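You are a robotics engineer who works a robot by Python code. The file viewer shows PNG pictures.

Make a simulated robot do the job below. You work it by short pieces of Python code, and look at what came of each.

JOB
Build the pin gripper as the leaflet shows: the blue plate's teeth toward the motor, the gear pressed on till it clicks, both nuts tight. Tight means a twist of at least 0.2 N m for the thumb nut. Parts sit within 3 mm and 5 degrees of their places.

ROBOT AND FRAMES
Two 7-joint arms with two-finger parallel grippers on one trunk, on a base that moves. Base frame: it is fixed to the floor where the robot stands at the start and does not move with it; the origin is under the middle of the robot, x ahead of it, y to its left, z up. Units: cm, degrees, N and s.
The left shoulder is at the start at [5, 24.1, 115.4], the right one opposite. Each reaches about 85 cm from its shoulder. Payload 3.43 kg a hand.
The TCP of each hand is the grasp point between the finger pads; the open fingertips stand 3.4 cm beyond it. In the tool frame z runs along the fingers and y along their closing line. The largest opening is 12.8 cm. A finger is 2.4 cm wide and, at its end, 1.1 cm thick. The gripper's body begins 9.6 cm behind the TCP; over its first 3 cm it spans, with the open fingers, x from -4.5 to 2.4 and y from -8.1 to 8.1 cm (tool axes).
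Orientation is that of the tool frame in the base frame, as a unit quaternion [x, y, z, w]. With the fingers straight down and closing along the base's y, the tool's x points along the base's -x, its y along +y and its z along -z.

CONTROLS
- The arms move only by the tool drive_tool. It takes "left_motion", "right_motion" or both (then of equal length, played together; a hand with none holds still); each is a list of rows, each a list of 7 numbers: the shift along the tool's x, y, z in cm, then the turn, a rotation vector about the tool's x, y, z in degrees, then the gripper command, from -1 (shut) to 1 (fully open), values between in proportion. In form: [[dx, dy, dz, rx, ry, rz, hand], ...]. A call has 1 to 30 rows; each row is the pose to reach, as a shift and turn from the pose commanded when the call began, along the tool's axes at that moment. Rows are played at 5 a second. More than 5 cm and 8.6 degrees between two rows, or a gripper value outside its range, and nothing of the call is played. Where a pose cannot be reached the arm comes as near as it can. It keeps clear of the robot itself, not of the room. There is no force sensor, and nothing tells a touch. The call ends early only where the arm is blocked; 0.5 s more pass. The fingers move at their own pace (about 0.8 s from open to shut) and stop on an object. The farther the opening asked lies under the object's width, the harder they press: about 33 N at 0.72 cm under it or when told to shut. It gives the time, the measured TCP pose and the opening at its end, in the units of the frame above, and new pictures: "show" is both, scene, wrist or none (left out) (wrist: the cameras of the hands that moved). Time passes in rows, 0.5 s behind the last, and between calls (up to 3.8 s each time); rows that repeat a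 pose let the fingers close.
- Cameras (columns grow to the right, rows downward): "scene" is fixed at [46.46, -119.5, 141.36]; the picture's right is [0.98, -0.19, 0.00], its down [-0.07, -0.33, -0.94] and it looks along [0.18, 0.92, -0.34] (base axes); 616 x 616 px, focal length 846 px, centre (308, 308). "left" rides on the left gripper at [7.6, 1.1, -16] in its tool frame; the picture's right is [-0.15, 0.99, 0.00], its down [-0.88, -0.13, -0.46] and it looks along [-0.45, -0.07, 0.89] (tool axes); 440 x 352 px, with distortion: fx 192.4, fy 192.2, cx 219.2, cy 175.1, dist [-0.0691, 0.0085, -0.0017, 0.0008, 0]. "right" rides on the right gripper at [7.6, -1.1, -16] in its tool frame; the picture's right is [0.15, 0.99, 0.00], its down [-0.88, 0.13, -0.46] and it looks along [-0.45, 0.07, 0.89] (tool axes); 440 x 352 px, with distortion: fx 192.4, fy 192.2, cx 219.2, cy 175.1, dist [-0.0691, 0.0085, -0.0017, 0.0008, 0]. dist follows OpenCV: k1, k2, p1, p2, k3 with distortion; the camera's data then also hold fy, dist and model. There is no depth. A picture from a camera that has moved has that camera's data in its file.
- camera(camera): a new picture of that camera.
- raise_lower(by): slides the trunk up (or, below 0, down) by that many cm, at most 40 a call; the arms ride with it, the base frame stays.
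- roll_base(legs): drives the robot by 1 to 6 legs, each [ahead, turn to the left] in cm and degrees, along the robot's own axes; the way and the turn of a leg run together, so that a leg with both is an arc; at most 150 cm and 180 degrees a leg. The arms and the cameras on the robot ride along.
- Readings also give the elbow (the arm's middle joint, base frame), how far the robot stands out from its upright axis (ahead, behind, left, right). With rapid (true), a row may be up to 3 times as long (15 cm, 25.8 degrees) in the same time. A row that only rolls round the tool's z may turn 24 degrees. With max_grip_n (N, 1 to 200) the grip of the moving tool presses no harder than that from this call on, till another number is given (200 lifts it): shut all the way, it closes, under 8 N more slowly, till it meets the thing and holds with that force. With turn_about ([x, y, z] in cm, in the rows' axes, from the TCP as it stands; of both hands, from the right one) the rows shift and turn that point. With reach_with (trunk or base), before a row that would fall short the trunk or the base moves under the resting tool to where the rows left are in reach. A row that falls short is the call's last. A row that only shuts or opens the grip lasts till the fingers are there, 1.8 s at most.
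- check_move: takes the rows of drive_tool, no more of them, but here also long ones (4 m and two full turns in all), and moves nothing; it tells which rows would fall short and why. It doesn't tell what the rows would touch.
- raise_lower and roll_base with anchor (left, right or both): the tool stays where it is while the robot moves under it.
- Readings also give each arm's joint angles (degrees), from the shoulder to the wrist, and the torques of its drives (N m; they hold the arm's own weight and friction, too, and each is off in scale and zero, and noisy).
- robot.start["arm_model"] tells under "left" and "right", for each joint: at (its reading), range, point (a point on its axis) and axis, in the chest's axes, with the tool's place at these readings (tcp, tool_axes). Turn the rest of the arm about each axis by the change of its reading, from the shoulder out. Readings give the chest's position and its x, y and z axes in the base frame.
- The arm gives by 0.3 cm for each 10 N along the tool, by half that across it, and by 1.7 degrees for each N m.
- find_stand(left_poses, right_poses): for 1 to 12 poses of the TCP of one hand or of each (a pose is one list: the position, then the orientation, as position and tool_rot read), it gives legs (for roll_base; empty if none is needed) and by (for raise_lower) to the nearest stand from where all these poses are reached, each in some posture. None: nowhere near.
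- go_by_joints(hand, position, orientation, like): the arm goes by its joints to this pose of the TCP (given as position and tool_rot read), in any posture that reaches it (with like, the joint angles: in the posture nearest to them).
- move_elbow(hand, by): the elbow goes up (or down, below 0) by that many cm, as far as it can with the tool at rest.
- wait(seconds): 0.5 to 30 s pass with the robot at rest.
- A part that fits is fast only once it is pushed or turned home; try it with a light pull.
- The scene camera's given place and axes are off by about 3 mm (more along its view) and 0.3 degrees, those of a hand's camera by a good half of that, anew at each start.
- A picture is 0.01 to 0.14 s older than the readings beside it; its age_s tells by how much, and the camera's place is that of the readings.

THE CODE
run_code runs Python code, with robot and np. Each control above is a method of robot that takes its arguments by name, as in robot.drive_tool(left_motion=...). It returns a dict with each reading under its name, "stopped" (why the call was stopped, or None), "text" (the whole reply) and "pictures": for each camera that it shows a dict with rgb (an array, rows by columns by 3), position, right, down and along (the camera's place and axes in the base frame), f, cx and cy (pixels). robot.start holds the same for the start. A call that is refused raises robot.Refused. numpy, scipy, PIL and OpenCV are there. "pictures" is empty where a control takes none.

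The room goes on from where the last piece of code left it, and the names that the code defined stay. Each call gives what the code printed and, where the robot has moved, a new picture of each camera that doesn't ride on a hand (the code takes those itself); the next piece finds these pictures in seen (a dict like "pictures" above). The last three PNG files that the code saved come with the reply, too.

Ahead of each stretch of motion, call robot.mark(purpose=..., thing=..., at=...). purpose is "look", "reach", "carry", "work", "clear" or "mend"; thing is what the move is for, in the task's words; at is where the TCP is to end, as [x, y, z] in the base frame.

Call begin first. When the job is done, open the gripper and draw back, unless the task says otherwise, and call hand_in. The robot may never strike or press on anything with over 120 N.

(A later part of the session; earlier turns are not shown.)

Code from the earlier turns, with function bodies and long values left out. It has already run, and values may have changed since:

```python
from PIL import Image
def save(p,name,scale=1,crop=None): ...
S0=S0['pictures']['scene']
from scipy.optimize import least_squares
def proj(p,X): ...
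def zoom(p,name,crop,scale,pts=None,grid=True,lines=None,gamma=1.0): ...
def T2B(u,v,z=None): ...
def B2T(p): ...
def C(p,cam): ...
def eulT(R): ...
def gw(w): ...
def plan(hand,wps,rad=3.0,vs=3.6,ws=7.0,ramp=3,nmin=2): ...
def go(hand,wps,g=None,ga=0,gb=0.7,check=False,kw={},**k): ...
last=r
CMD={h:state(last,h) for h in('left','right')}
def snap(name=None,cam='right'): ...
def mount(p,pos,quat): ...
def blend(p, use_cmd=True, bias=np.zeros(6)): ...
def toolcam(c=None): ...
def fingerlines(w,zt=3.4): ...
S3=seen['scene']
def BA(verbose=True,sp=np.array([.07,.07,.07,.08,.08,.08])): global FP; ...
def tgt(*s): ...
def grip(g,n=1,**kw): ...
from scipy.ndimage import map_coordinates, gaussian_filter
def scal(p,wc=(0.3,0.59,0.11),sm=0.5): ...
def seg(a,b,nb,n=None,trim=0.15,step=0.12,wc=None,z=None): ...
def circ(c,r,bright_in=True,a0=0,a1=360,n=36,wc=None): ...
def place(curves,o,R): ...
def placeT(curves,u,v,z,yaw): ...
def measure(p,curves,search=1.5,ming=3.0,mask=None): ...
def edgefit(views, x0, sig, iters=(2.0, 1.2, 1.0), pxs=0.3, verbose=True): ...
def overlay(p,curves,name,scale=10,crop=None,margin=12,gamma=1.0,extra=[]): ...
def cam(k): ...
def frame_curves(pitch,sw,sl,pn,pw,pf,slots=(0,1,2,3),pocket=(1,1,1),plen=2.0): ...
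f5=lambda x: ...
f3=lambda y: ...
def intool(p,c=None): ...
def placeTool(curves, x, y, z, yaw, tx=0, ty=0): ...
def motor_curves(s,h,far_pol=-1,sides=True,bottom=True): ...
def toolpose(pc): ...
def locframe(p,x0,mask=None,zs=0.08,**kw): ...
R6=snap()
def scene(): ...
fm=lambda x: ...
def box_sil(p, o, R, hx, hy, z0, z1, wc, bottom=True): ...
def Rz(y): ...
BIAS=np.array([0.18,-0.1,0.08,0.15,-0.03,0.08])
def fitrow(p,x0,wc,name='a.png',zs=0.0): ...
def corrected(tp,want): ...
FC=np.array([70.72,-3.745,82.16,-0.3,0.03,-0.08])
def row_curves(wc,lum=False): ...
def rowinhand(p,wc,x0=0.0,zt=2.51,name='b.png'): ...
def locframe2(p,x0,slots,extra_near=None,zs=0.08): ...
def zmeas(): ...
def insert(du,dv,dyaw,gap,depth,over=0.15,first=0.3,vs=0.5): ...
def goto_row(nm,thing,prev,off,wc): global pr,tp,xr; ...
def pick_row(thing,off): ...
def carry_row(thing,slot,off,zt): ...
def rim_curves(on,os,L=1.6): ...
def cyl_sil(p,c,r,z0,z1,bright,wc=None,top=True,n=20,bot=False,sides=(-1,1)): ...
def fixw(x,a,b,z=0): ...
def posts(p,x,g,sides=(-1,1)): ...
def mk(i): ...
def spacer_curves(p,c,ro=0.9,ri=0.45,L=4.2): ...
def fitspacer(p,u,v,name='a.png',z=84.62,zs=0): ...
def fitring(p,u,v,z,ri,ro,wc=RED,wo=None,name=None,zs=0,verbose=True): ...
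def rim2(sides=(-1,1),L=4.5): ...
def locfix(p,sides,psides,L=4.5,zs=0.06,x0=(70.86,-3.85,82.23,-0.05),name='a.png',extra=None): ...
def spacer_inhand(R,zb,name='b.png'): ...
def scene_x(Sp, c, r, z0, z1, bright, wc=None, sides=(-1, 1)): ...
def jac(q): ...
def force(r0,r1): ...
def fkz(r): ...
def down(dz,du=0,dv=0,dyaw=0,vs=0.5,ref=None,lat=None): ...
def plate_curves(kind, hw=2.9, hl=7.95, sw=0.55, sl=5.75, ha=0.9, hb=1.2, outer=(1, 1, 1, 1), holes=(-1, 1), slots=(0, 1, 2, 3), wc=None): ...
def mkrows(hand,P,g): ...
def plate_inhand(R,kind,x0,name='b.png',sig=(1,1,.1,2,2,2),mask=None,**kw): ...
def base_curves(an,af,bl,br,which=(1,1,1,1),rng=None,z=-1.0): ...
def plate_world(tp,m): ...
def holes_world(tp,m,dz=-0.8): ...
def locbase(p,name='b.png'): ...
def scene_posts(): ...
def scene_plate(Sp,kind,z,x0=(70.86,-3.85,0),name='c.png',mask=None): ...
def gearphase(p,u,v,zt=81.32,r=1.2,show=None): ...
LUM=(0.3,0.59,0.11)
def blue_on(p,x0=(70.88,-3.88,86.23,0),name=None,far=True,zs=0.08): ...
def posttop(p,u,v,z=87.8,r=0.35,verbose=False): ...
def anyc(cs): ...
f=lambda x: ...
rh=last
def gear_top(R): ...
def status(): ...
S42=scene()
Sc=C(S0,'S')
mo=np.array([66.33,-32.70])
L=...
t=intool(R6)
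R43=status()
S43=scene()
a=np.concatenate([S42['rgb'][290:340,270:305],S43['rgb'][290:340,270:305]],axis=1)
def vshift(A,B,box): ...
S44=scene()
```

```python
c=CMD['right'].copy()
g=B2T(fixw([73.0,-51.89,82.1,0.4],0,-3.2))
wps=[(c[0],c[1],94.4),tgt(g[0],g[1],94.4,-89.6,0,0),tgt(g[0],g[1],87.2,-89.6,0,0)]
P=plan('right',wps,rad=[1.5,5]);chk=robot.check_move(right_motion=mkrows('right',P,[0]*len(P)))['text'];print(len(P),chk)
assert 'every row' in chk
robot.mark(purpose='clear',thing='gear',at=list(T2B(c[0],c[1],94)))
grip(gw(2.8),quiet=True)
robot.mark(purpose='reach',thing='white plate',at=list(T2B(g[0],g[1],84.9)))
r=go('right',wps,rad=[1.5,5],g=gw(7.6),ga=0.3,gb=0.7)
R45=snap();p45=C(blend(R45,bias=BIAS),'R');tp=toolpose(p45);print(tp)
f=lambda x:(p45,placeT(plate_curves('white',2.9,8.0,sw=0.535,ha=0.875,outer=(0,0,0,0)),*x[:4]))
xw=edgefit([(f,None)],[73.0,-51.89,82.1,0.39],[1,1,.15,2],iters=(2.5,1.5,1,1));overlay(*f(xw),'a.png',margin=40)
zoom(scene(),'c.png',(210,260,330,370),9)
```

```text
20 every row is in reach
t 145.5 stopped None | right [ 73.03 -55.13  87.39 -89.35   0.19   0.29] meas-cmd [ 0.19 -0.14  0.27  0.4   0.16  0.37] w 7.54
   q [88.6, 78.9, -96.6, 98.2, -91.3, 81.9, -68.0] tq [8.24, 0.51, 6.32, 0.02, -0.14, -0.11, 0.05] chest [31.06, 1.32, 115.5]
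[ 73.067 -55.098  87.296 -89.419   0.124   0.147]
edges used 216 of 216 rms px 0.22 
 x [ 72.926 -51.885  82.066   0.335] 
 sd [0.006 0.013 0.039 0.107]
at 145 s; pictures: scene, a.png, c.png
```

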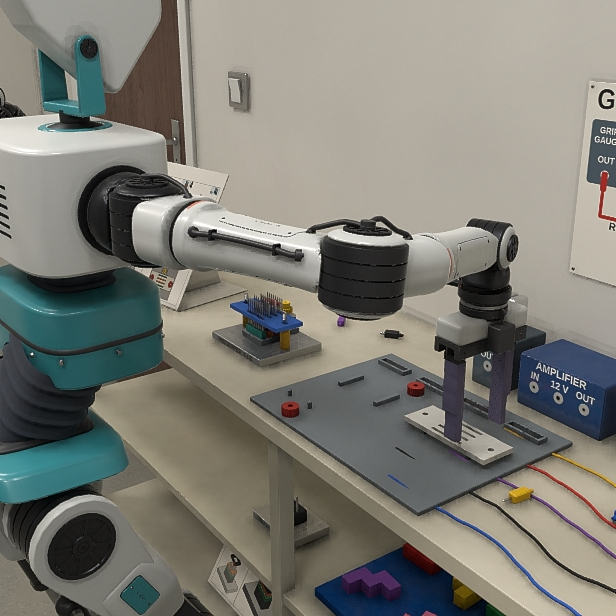

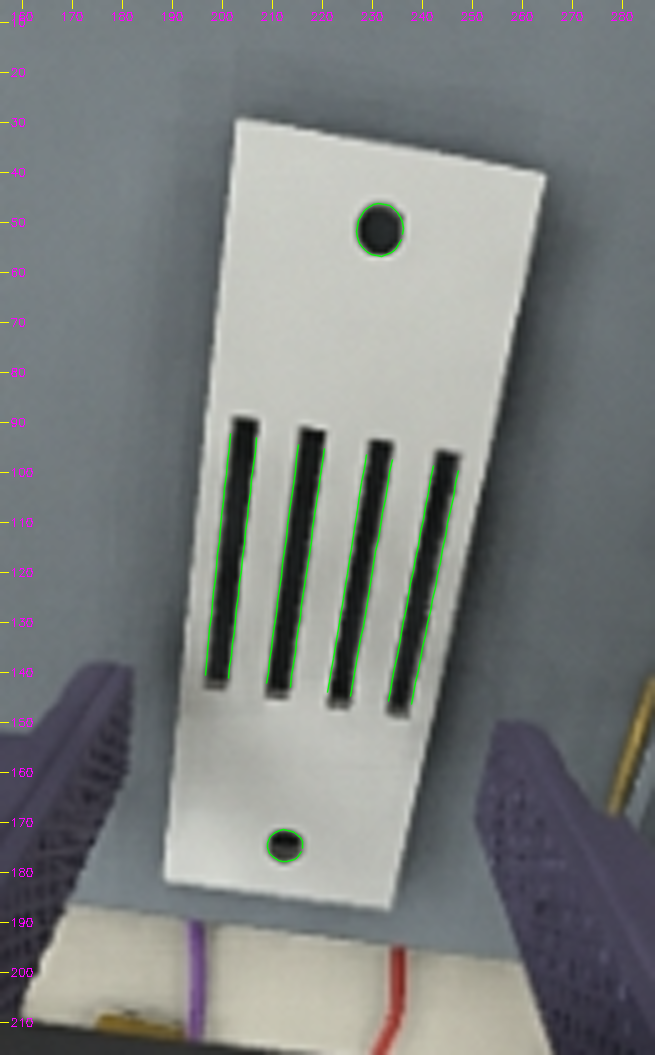

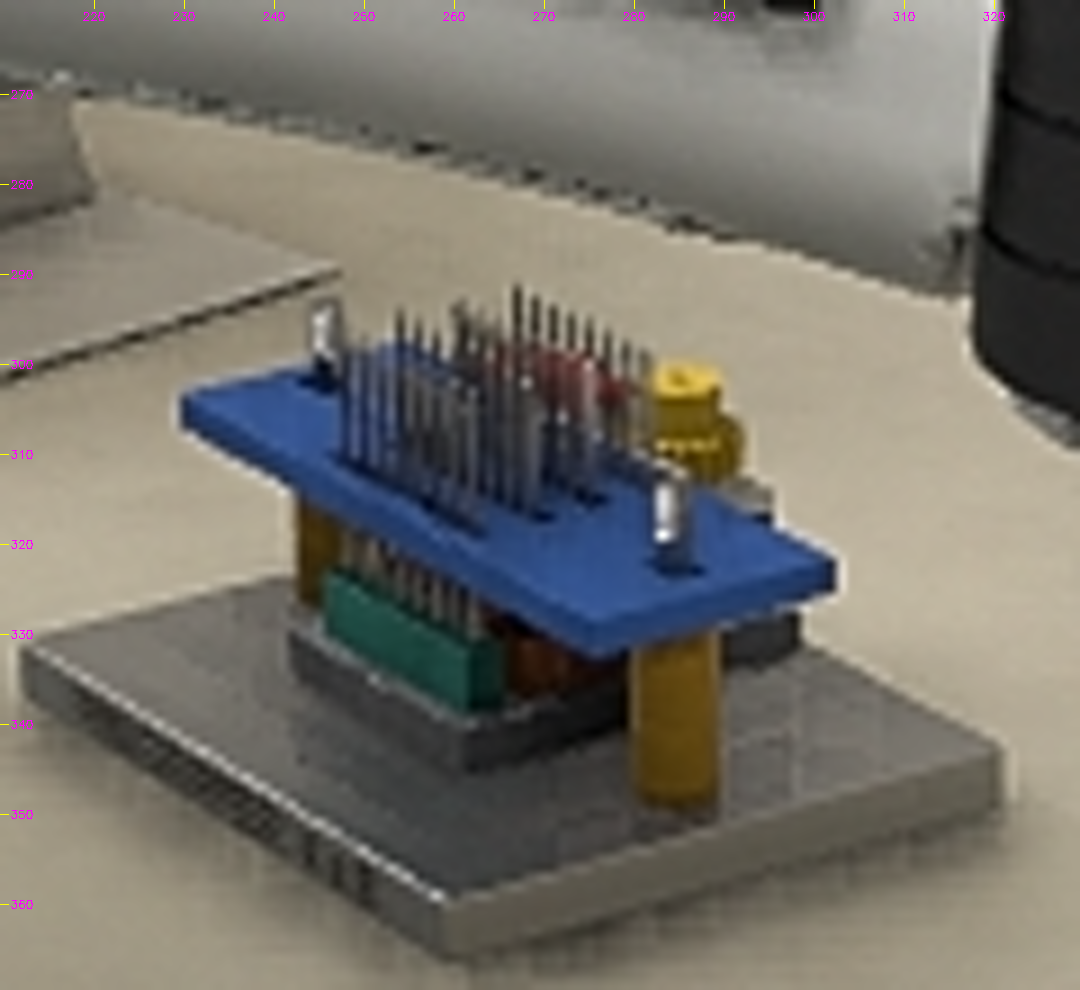

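```python
R=snap(); zoom(R,'a.png',(0,0,440,352),2)
S=scene(); Image.fromarray(S['rgb']).save('s.png')
```

```text
at 145 s; pictures: a.png, s.png
```

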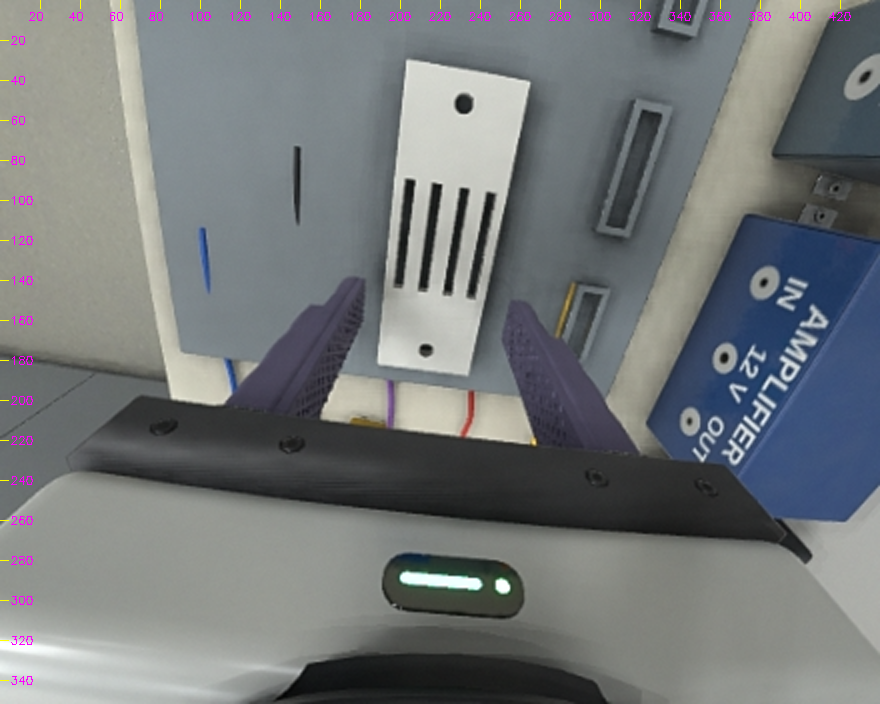

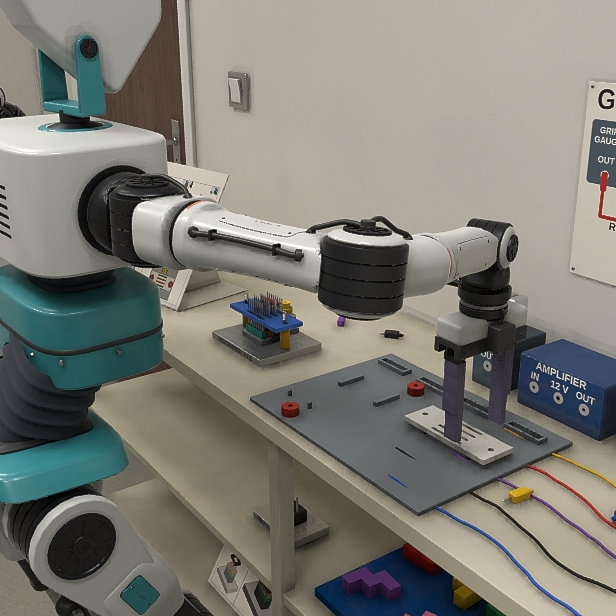

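```python
g=B2T(fixw(xw,0,-3.2))
want=[g[0],g[1],xw[2]+2.8,-90+xw[3],0,0]
c=corrected(tp,want); print(c)
robot.mark(purpose='reach',thing='white plate',at=list(T2B(*c[:3])))
go('right',[c],g=gw(6.8),vs=1.2,ramp=1.5)
grip(-1)
R=snap(); zoom(R,'a.png',(130,0,330,220),4)
m=plate_inhand(R,'white',[3.2,0,2.8,0,0,0],sig=(1,1,.06,2,0,0),sw=0.535,ha=0.875,outer=(0,0,0,0)); print(m)
```

```text
[ 72.72  -54.977  84.691 -89.996  -0.094  -0.227]
t 146.4 stopped None | right [ 72.93 -55.03  84.62 -90.01  -0.19  -0.29] meas-cmd [ 0.21 -0.05 -0.07 -0.02 -0.09 -0.06] w 6.83
   q [85.7, 77.8, -97.7, 97.3, -92.6, 78.5, -67.1] tq [8.69, 0.68, 6.38, 0.17, -0.02, -0.06, -0.04] chest [31.06, 1.33, 115.5]
t 147.7 stopped None | right [ 72.93 -55.03  84.61 -90.01  -0.28  -0.23] meas-cmd [ 0.21 -0.05 -0.08 -0.02 -0.19  0.  ] w 5.72
   q [85.7, 77.8, -97.7, 97.3, -92.7, 78.5, -67.1] tq [8.65, 1.11, 6.47, 0.26, 0.07, 0.0, -0.06] chest [31.06, 1.33, 115.5]
edges used 216 of 216 rms px 0.27 
 x [ 3.188 -0.034  2.665  0.504  0.     0.   ] 
 sd [0.013 0.005 0.035 0.093 0.    0.   ]
[ 3.188 -0.034  2.665  0.504  0.     0.   ]
at 148 s; pictures: scene, a.png, b.png
```

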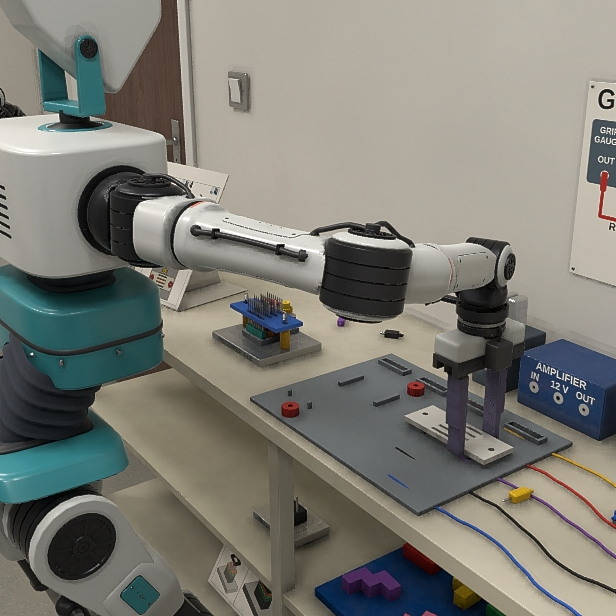

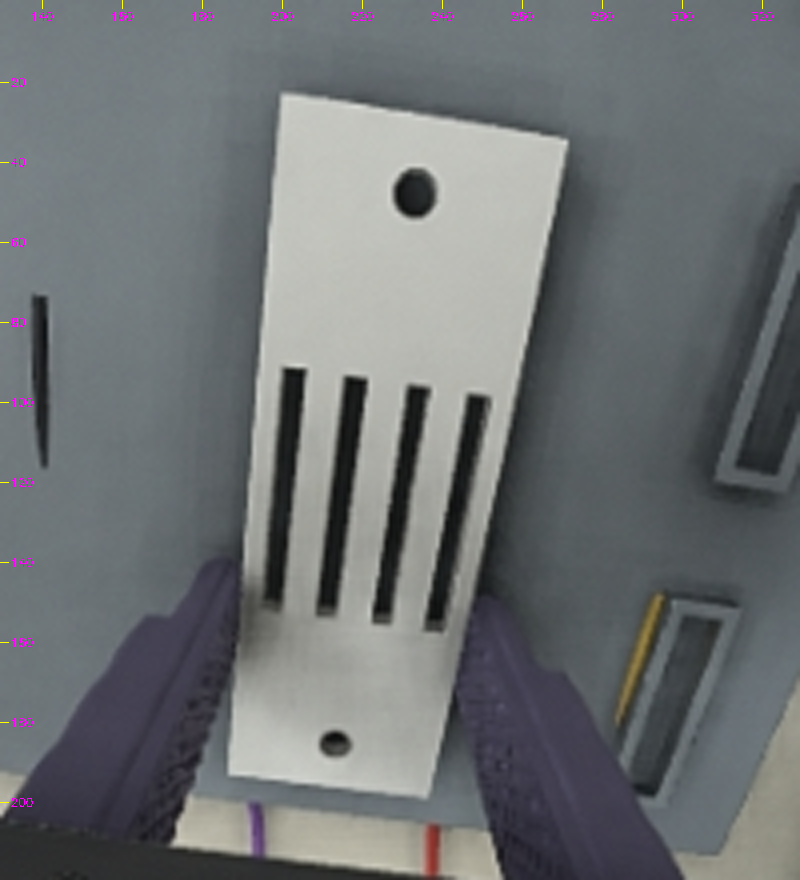

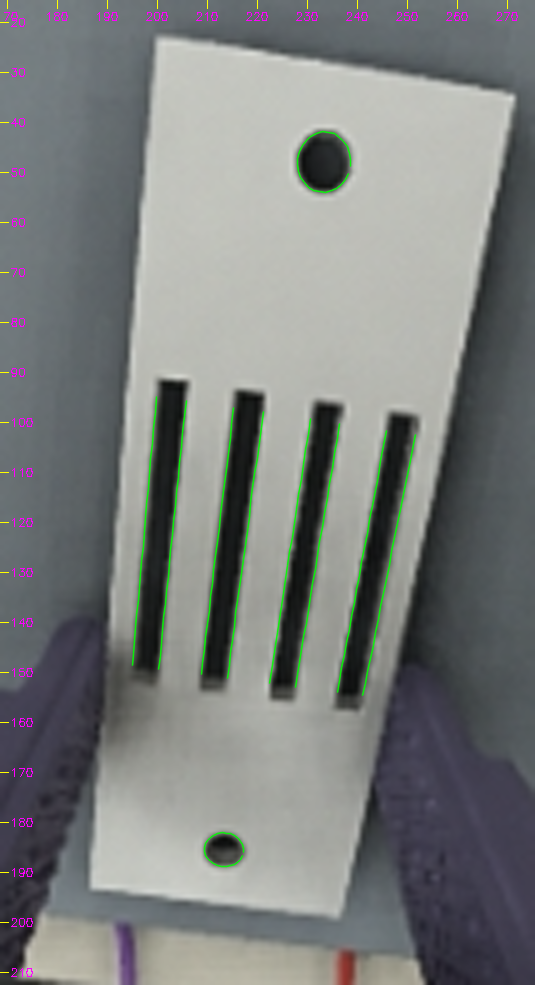

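```python
m0=m.copy(); Rg=R
tpg=toolpose(C(blend(R,bias=BIAS),'R')); print(tpg, B2T(plate_world(tpg,m0)[0]))
o,Rp=plate_world(np.array([0,0,0,-90,0,0.]),m0); print(B2T(o), holes_world(np.array([0,0,0,-90,0,0.]),m0))
c=CMD['right'].copy()
hov=[FC[0]+0.03,FC[1]-3.19,93.3,-90.1,0,0]
wps=[[c[0],c[1],89.0],[c[0]-0.3,c[1]+14,95.0],[hov[0],hov[1]-6,95.0,-90.1,0,0],hov]
go('right',wps,rad=[3,5,3],check=True);
```

```text
[ 72.954 -55.02   84.722 -89.911  -0.214  -0.167] [ 72.908 -51.842  82.046]
[-0.034  3.188 -2.665] [[ 0.024 -3.412 -3.465]
 [-0.092  9.788 -3.465]]
18 rows; every row is in reach
at 148 s; pictures: scene
```

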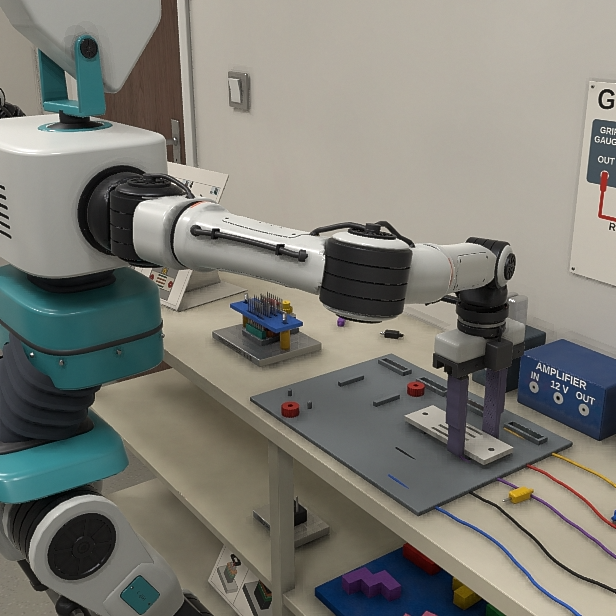

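```python
hov=[FC[0]+0.0,FC[1]-3.19,93.3,-90.55,0,0]
wps=[[c[0],c[1],89.0],[c[0]-0.3,c[1]+14,95.0],[hov[0],hov[1]-6,95.0,-90.55,0,0],hov]
robot.mark(purpose='carry',thing='white plate',at=list(T2B(hov[0],hov[1],89.7)))
go('right',wps,rad=[3,5,3],vs=3.2)
R=snap(); zoom(R,'a.png',(130,0,330,220),4)
m=plate_inhand(R,'white',m0,name='c.png',sig=(1,1,.06,2,0,2),sw=0.535,ha=0.875,outer=(0,0,0,0),slots=(0,3)); print(m)
p=C(blend(R,bias=BIAS),'R'); tp=toolpose(p); print(tp)
fx=locbase(p); print(fx)
print('holes',holes_world(tp,m0)); print('posts',B2T(np.array([fixw(fx,0,-6.6,5.57),fixw(fx,0,6.6,5.57)])))
```

```text
t 151.9 stopped None | right [ 70.87  -7.05  93.49 -90.59  -0.07   0.32] meas-cmd [ 0.18 -0.11  0.19 -0.04 -0.07  0.32] w 5.72
   q [97.2, 9.4, -94.7, 91.5, -83.2, 86.4, -4.7] tq [13.27, 1.02, 6.91, -1.17, -0.1, -0.15, -0.09] chest [31.07, 1.33, 115.12]
edges used 135 of 136 rms px 0.19 
 x [ 3.192 -0.032  2.629  0.509  0.     0.106] 
 sd [0.022 0.007 0.049 0.101 0.    0.731]
[ 3.192 -0.032  2.629  0.509  0.     0.106]
[ 70.889  -6.988  93.437 -90.511  -0.059   0.221]
edges used 199 of 200 rms px 0.23 
 x [70.913 -3.759 82.23   0.259  6.714] 
 sd [0.01  0.01  0.    0.077 0.01 ]
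[70.913 -3.759 82.23   0.259  6.714]
holes [[ 70.896 -10.404  89.976]
 [ 70.897   2.796  89.962]]
posts [[ 70.943 -10.358  87.8  ]
 [ 70.883   2.841  87.8  ]]
at 152 s; pictures: scene, a.png, c.png, b.png
```

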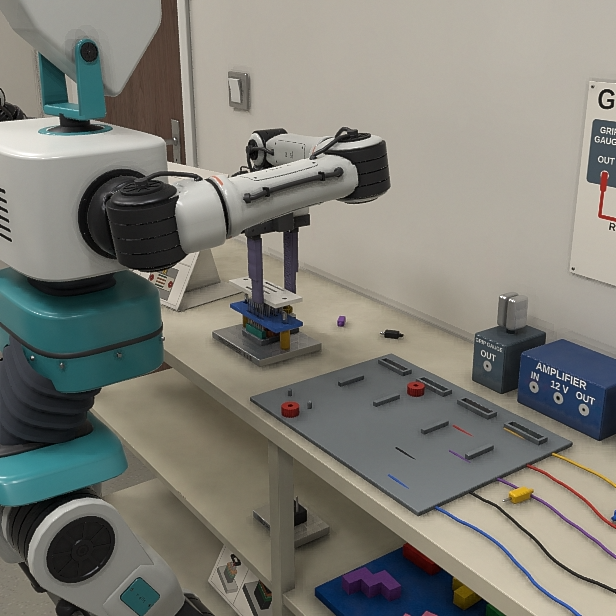

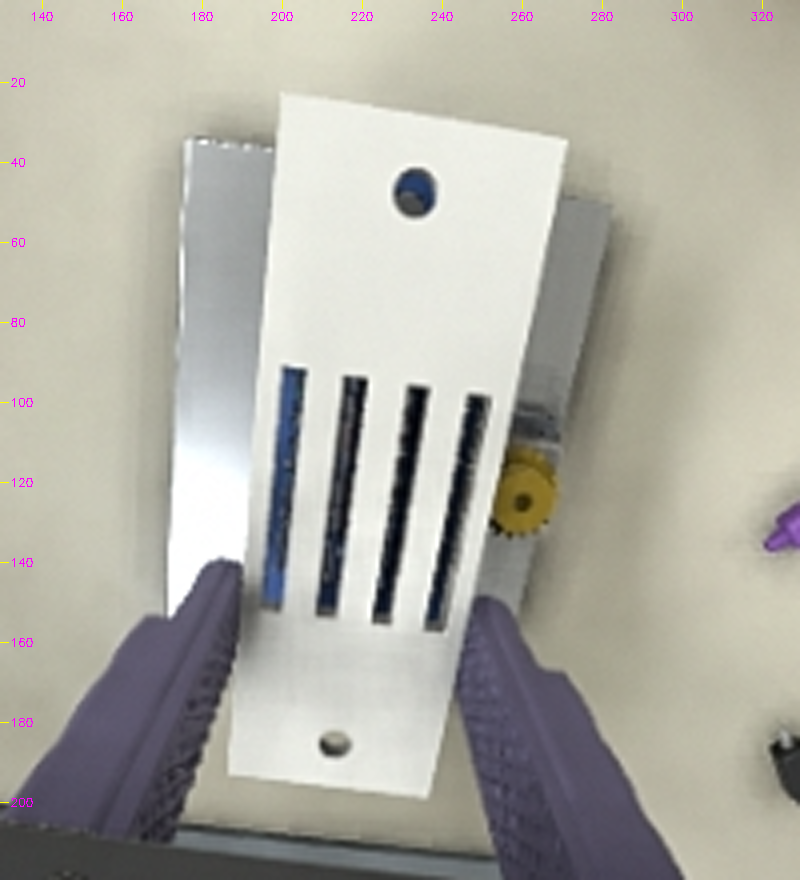

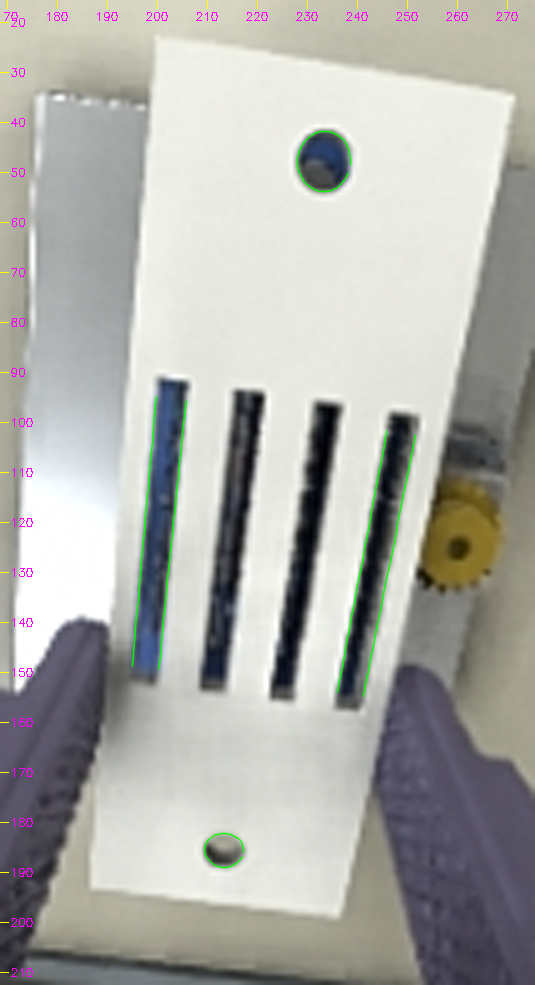

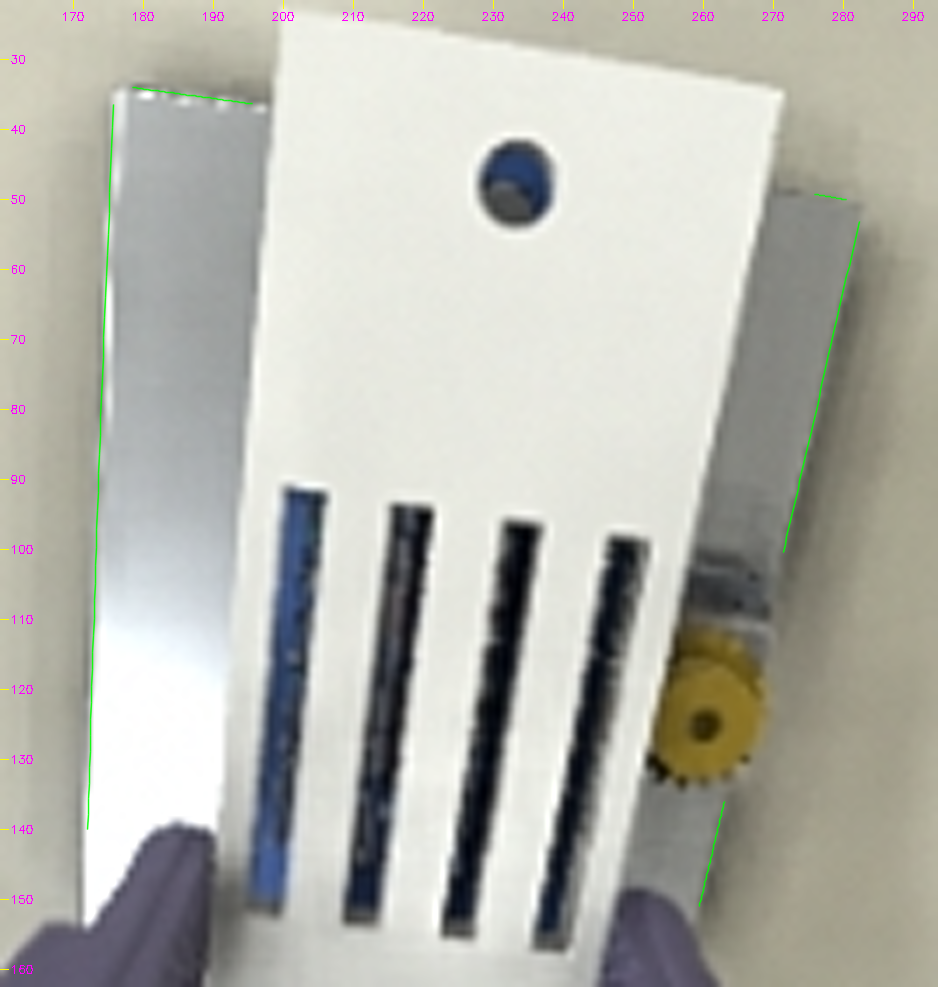

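```python
rh=last
F,lag=down(1.85,du=0.025,dv=0.045,dyaw=0.15,vs=0.7,lat=0.4)
R=snap(); zoom(R,'a.png',(170,10,290,210),5)
m=plate_inhand(R,'white',m0,name='c.png',sig=(1,1,.06,2,0,2),sw=0.535,ha=0.875,outer=(0,0,0,0),slots=(0,3)); print(m)
p=C(blend(R,bias=BIAS),'R'); tp=toolpose(p); print(tp)
fx=locbase(p,'d.png'); print(fx)
print('holes',holes_world(tp,m0)); print('posts',B2T(np.array([fixw(fx,0,-6.6,5.57),fixw(fx,0,6.6,5.57)])))
zoom(R,'b.png',(218,33,248,63),24,gamma=0.6)
S=scene(); zoom(S,'c.png',(210,260,330,370),8)
```

```text
t 152.8 stopped None | right [ 70.85  -7.09  91.63 -90.59   0.03   0.25] meas-cmd [ 0.14 -0.2   0.18 -0.19  0.03  0.25] w 5.72
   q [95.5, 9.4, -96.0, 91.6, -84.9, 84.8, -4.5] tq [13.25, 0.38, 6.81, -1.03, -0.09, -0.15, 0.02] chest [31.07, 1.32, 115.12]
   force [-0.1  0.1 -0.3] lag 0.02
edges used 136 of 136 rms px 0.21 
 x [ 3.197 -0.036  2.656  0.436  0.    -0.043] 
 sd [0.021 0.007 0.041 0.1   0.    0.655]
[ 3.197 -0.036  2.656  0.436  0.    -0.043]
[ 70.915  -7.034  91.575 -90.476  -0.005   0.207]
edges used 199 of 200 rms px 0.28 
 x [70.862 -3.824 82.23   0.444  6.691] 
 sd [0.01  0.009 0.    0.077 0.01 ]
[70.862 -3.824 82.23   0.444  6.691]
holes [[ 70.924 -10.446  88.111]
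 [ 70.917   2.754  88.109]]
posts [[ 70.913 -10.424  87.8  ]
 [ 70.811   2.776  87.8  ]]
at 153 s; pictures: scene, d.png, b.png, c.png
```

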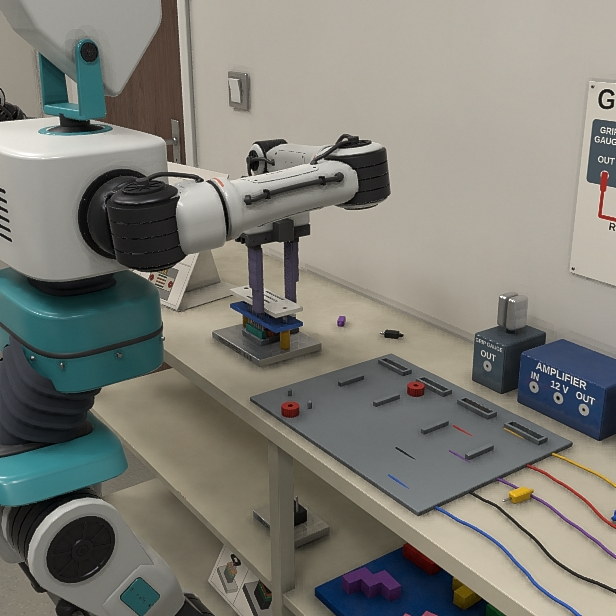

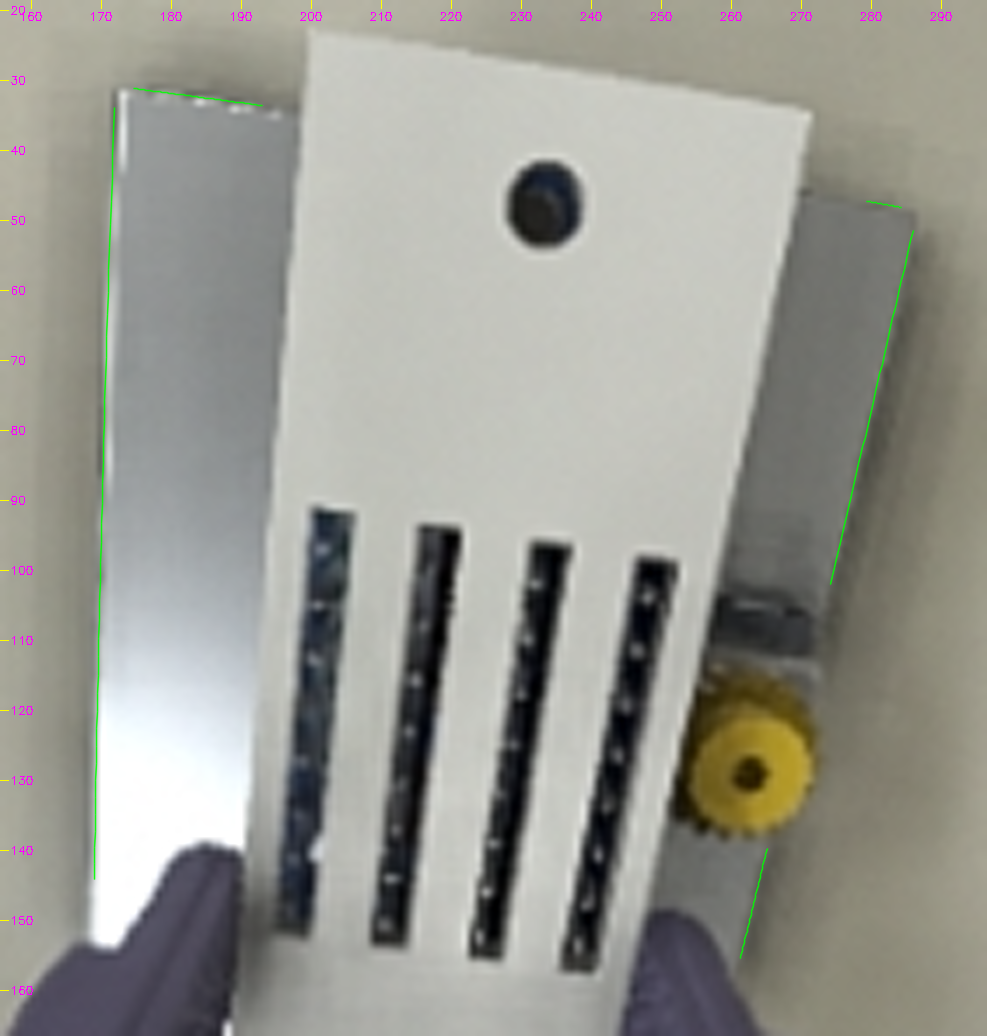

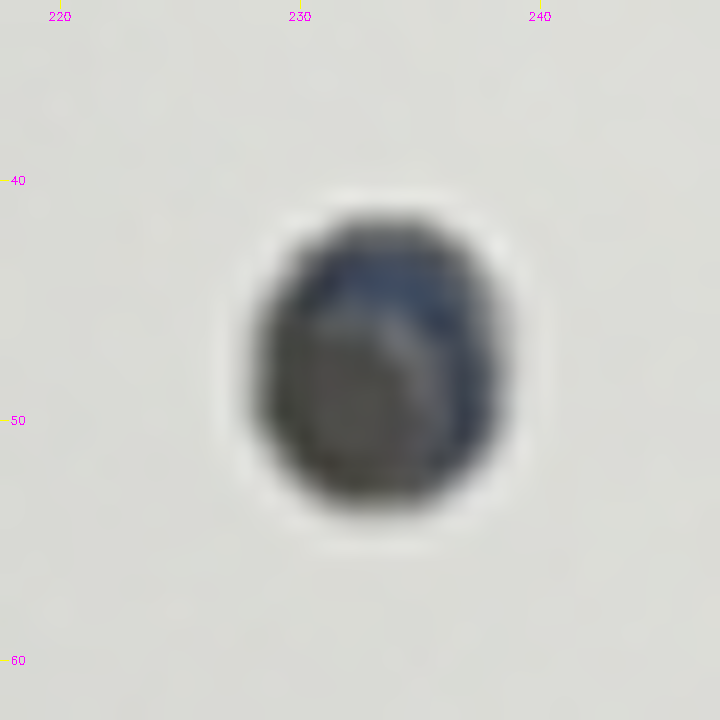

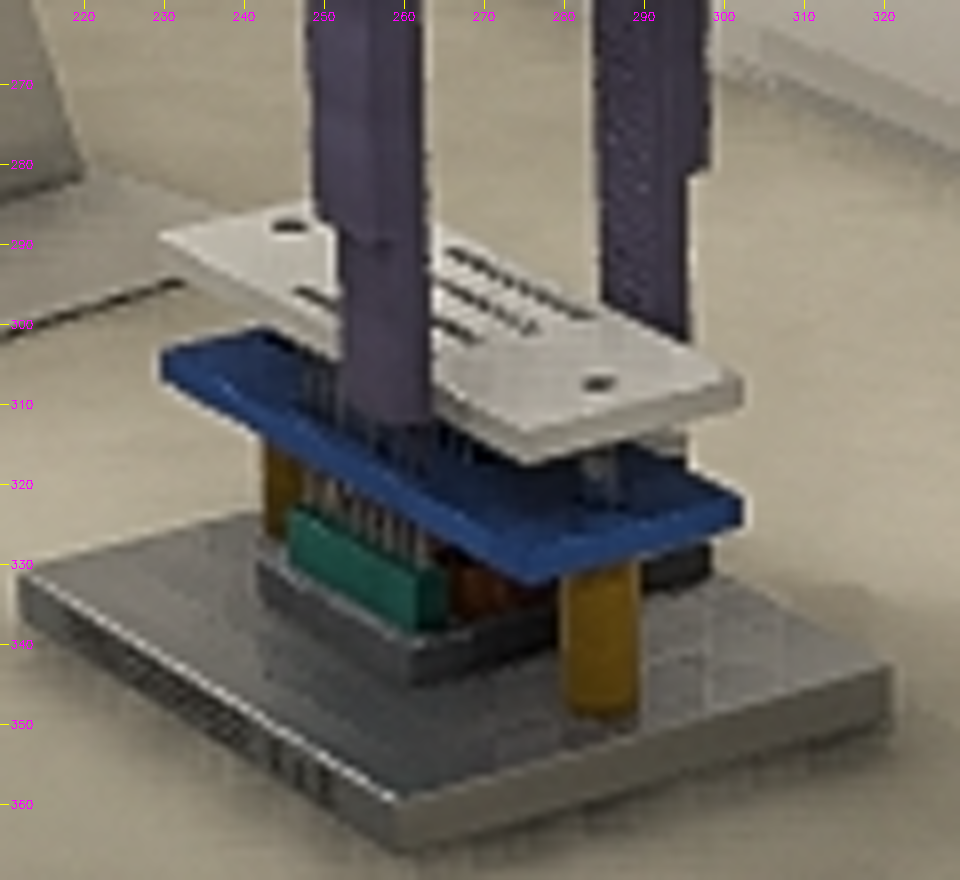

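```python
H=holes_world(tp,m0); print(H)
a=np.linspace(0,2*np.pi,40)
def ring(u,v,z,r): return proj(p,np.array([T2B(u+r*np.cos(t),v+r*np.sin(t),z) for t in a]))
Ls=[ring(H[1,0],H[1,1],87.8,0.4),ring(H[1,0],H[1,1],H[1,2],0.45),ring(H[1,0],H[1,1],H[1,2]+0.8,0.45)]
zoom(R,'b.png',(218,33,248,63),24,gamma=0.55,lines=Ls)
print(posttop(p,H[1,0]-0.05,H[1,1],r=0.37,verbose=True))
# pins' expected pixels
pts=[proj(p,np.array([T2B(H[0,0]+(H[1,0]-H[0,0])*(b+6.6)/13.2+aa,H[0,1]+6.6+b,88.85)]))[0] for aa in(-2.1,-.7,.7,2.1) for b in(-2.6,2.6)]
zoom(R,'a.png',(185,85,260,165),12,gamma=0.6,lines=[np.array(pts[2*i:2*i+2]) for i in range(4)])
zoom(R,'c.png',(185,85,260,165),12,gamma=0.6)
```

```text
[[ 70.924 -10.446  88.111]
 [ 70.917   2.754  88.109]]
edges used 8 of 24 rms px 0.15 
 x [70.865  2.703  0.392] 
 sd [0.045 0.047 0.041]
[70.865  2.703  0.392]
at 153 s; pictures: b.png, a.png, c.png
```

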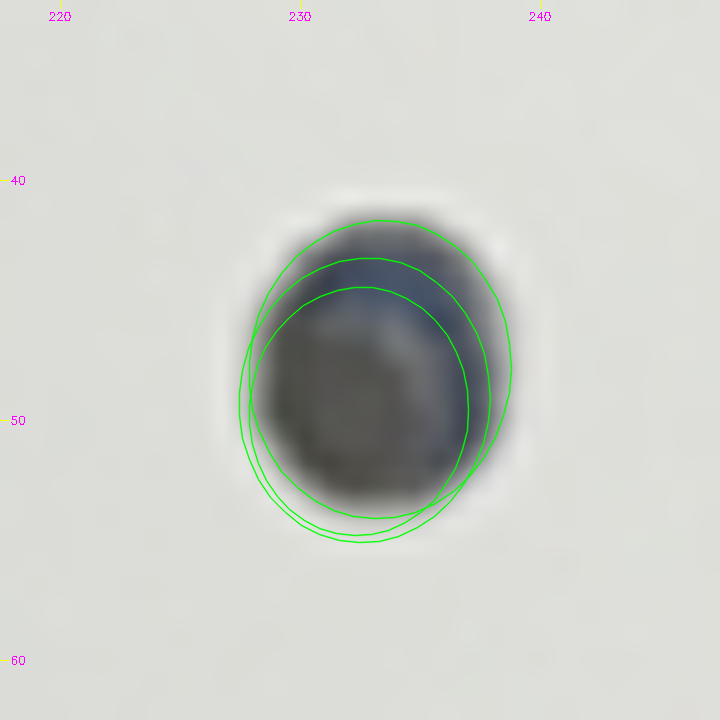

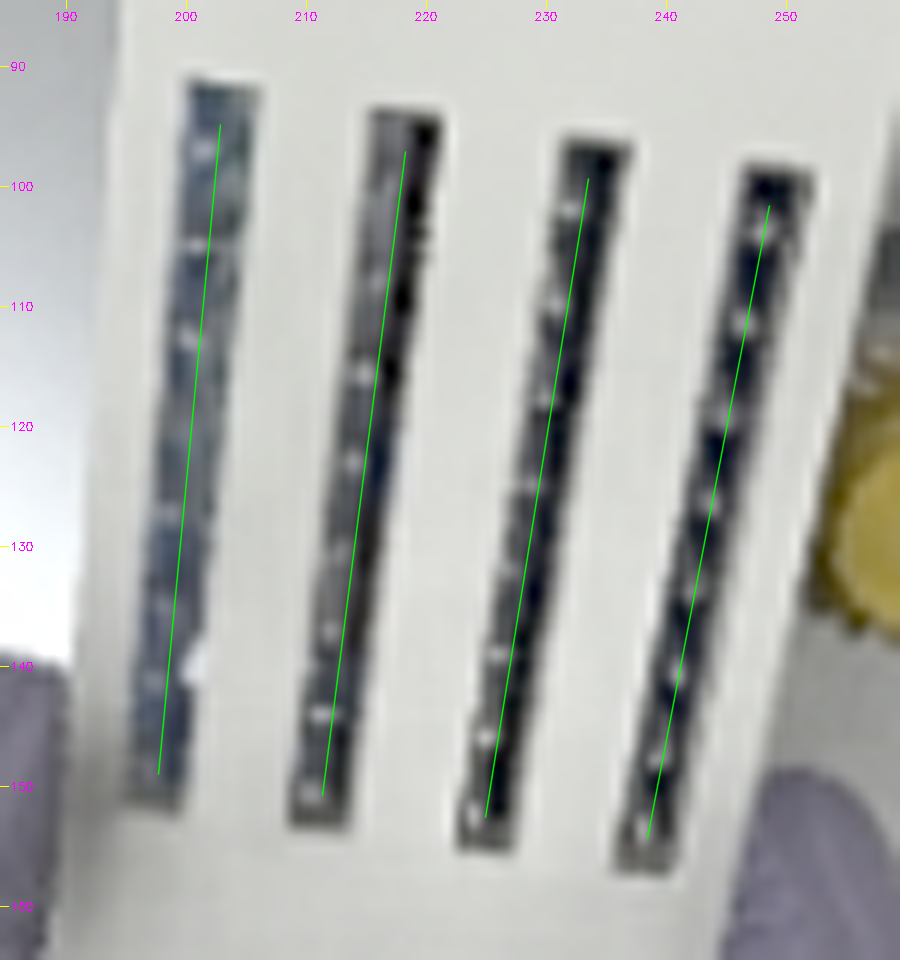

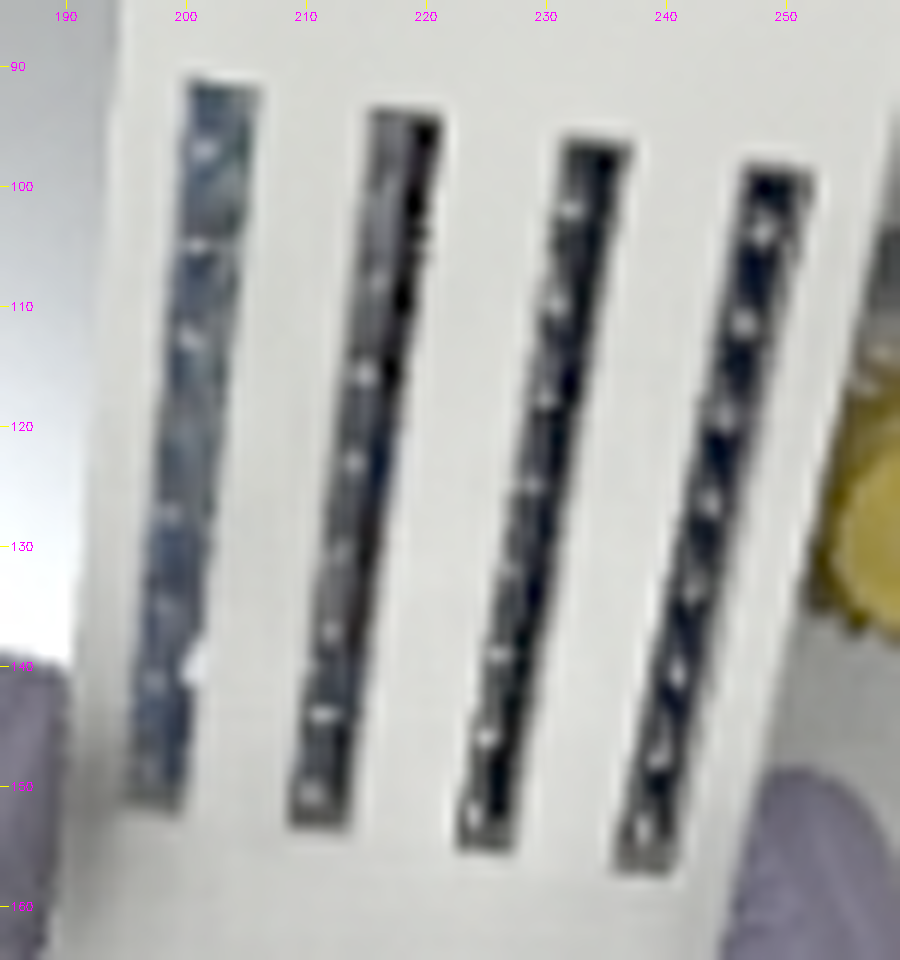

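```python
r1=last
F,lag=down(0.75,du=-0.04,dv=-0.015,dyaw=0.22,vs=0.3,lat=0.15)
R=snap()
m=plate_inhand(R,'white',m0,name='c.png',sig=(1,1,.06,2,0,2),sw=0.535,ha=0.875,outer=(0,0,0,0),slots=(0,3)); print(m)
zoom(R,'a.png',(170,10,290,210),5)
zoom(R,'b.png',(218,33,248,63),24,gamma=0.6)
S=scene(); zoom(S,'c.png',(210,260,330,370),8)
```

```text
t 153.6 stopped None | right [ 70.78  -7.01  90.86 -90.08  -0.16   0.38] meas-cmd [ 0.1  -0.1   0.16  0.1  -0.16  0.38] w 5.72
   q [94.8, 9.3, -96.6, 91.7, -85.7, 84.1, -4.8] tq [13.05, 0.86, 6.9, -0.42, 0.01, -0.11, -0.05] chest [31.07, 1.32, 115.12]
   force [-0.6 -0.2  0.3] lag -0.04
edges used 133 of 136 rms px 0.19 
 x [ 3.183 -0.032  2.621  0.431  0.     0.288] 
 sd [0.023 0.007 0.051 0.109 0.    0.74 ]
[ 3.183 -0.032  2.621  0.431  0.     0.288]
at 154 s; pictures: scene, a.png, b.png, c.png
```

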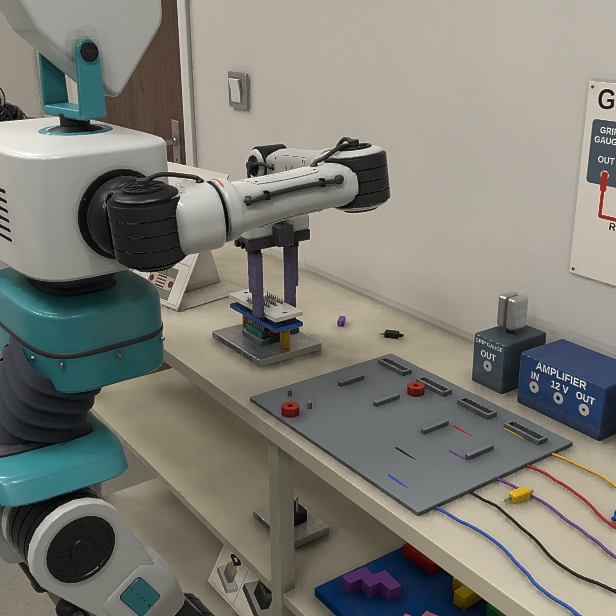

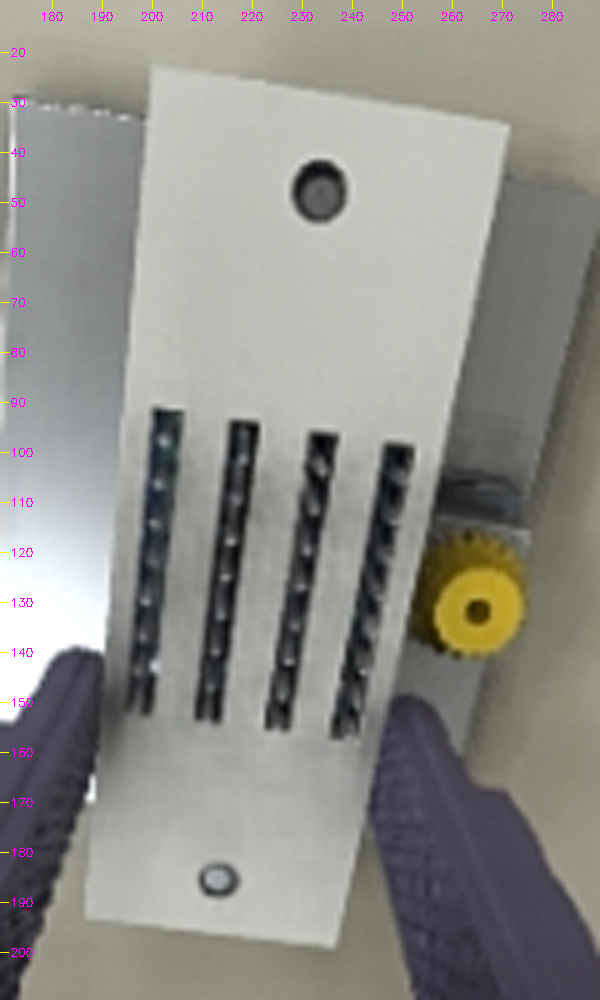

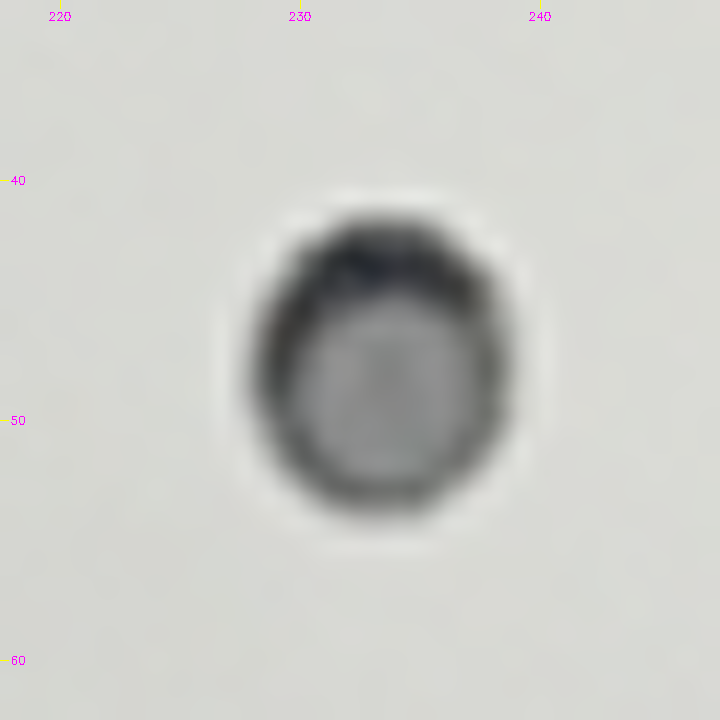

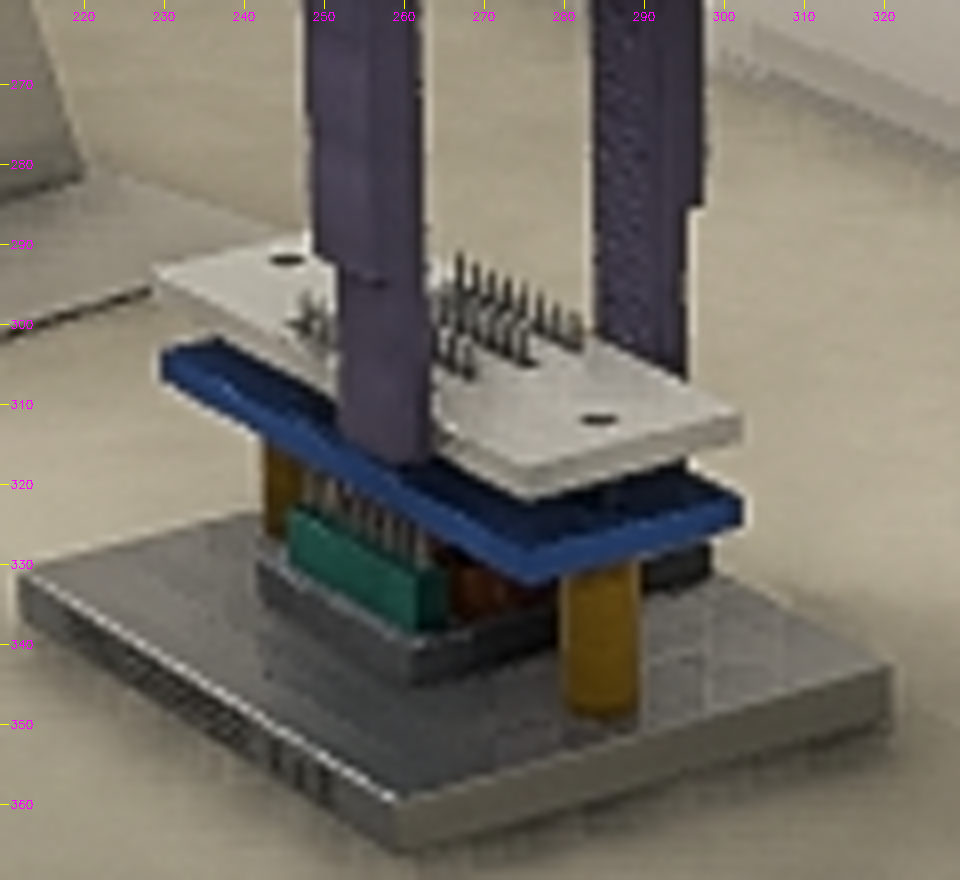

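```python
F,lag=down(1.17,vs=0.45)
R=snap()
m=plate_inhand(R,'white',m0,name='c.png',sig=(1,1,.06,2,0,2),sw=0.535,ha=0.875,outer=(0,0,0,0),slots=(0,3)); print(m)
zoom(R,'a.png',(170,10,290,210),5)
S=scene(); zoom(S,'c.png',(210,260,330,370),8)
p=C(blend(R,bias=BIAS),'R'); tp=toolpose(p); print(tp, CMD['right']); print(holes_world(tp,m0))
```

```text
t 154.7 stopped None | right [ 70.85  -7.02  89.96 -90.17   0.6    0.29] meas-cmd [ 0.17 -0.11  0.43  0.01  0.6   0.29] w 5.72
   q [93.9, 9.8, -97.1, 92.1, -86.6, 82.9, -4.8] tq [11.29, -0.87, 4.55, -0.88, -0.44, -0.67, 0.0] chest [31.02, 1.11, 115.01]
   force [ 2.1  2.4 -8.9] lag 0.20
edges used 121 of 136 rms px 0.26 
 x [ 3.172 -0.027  2.534  0.224  0.     1.901] 
 sd [0.024 0.008 0.059 0.124 0.    0.906]
[ 3.172 -0.027  2.534  0.224  0.     1.901]
[ 70.835  -7.028  89.831 -90.067   0.404   0.26 ] [ 70.675  -6.91   89.53  -90.18    0.      0.   ]
[[ 70.871 -10.415  86.342]
 [ 70.771   2.784  86.435]]
at 155 s; pictures: scene, a.png, c.png
```

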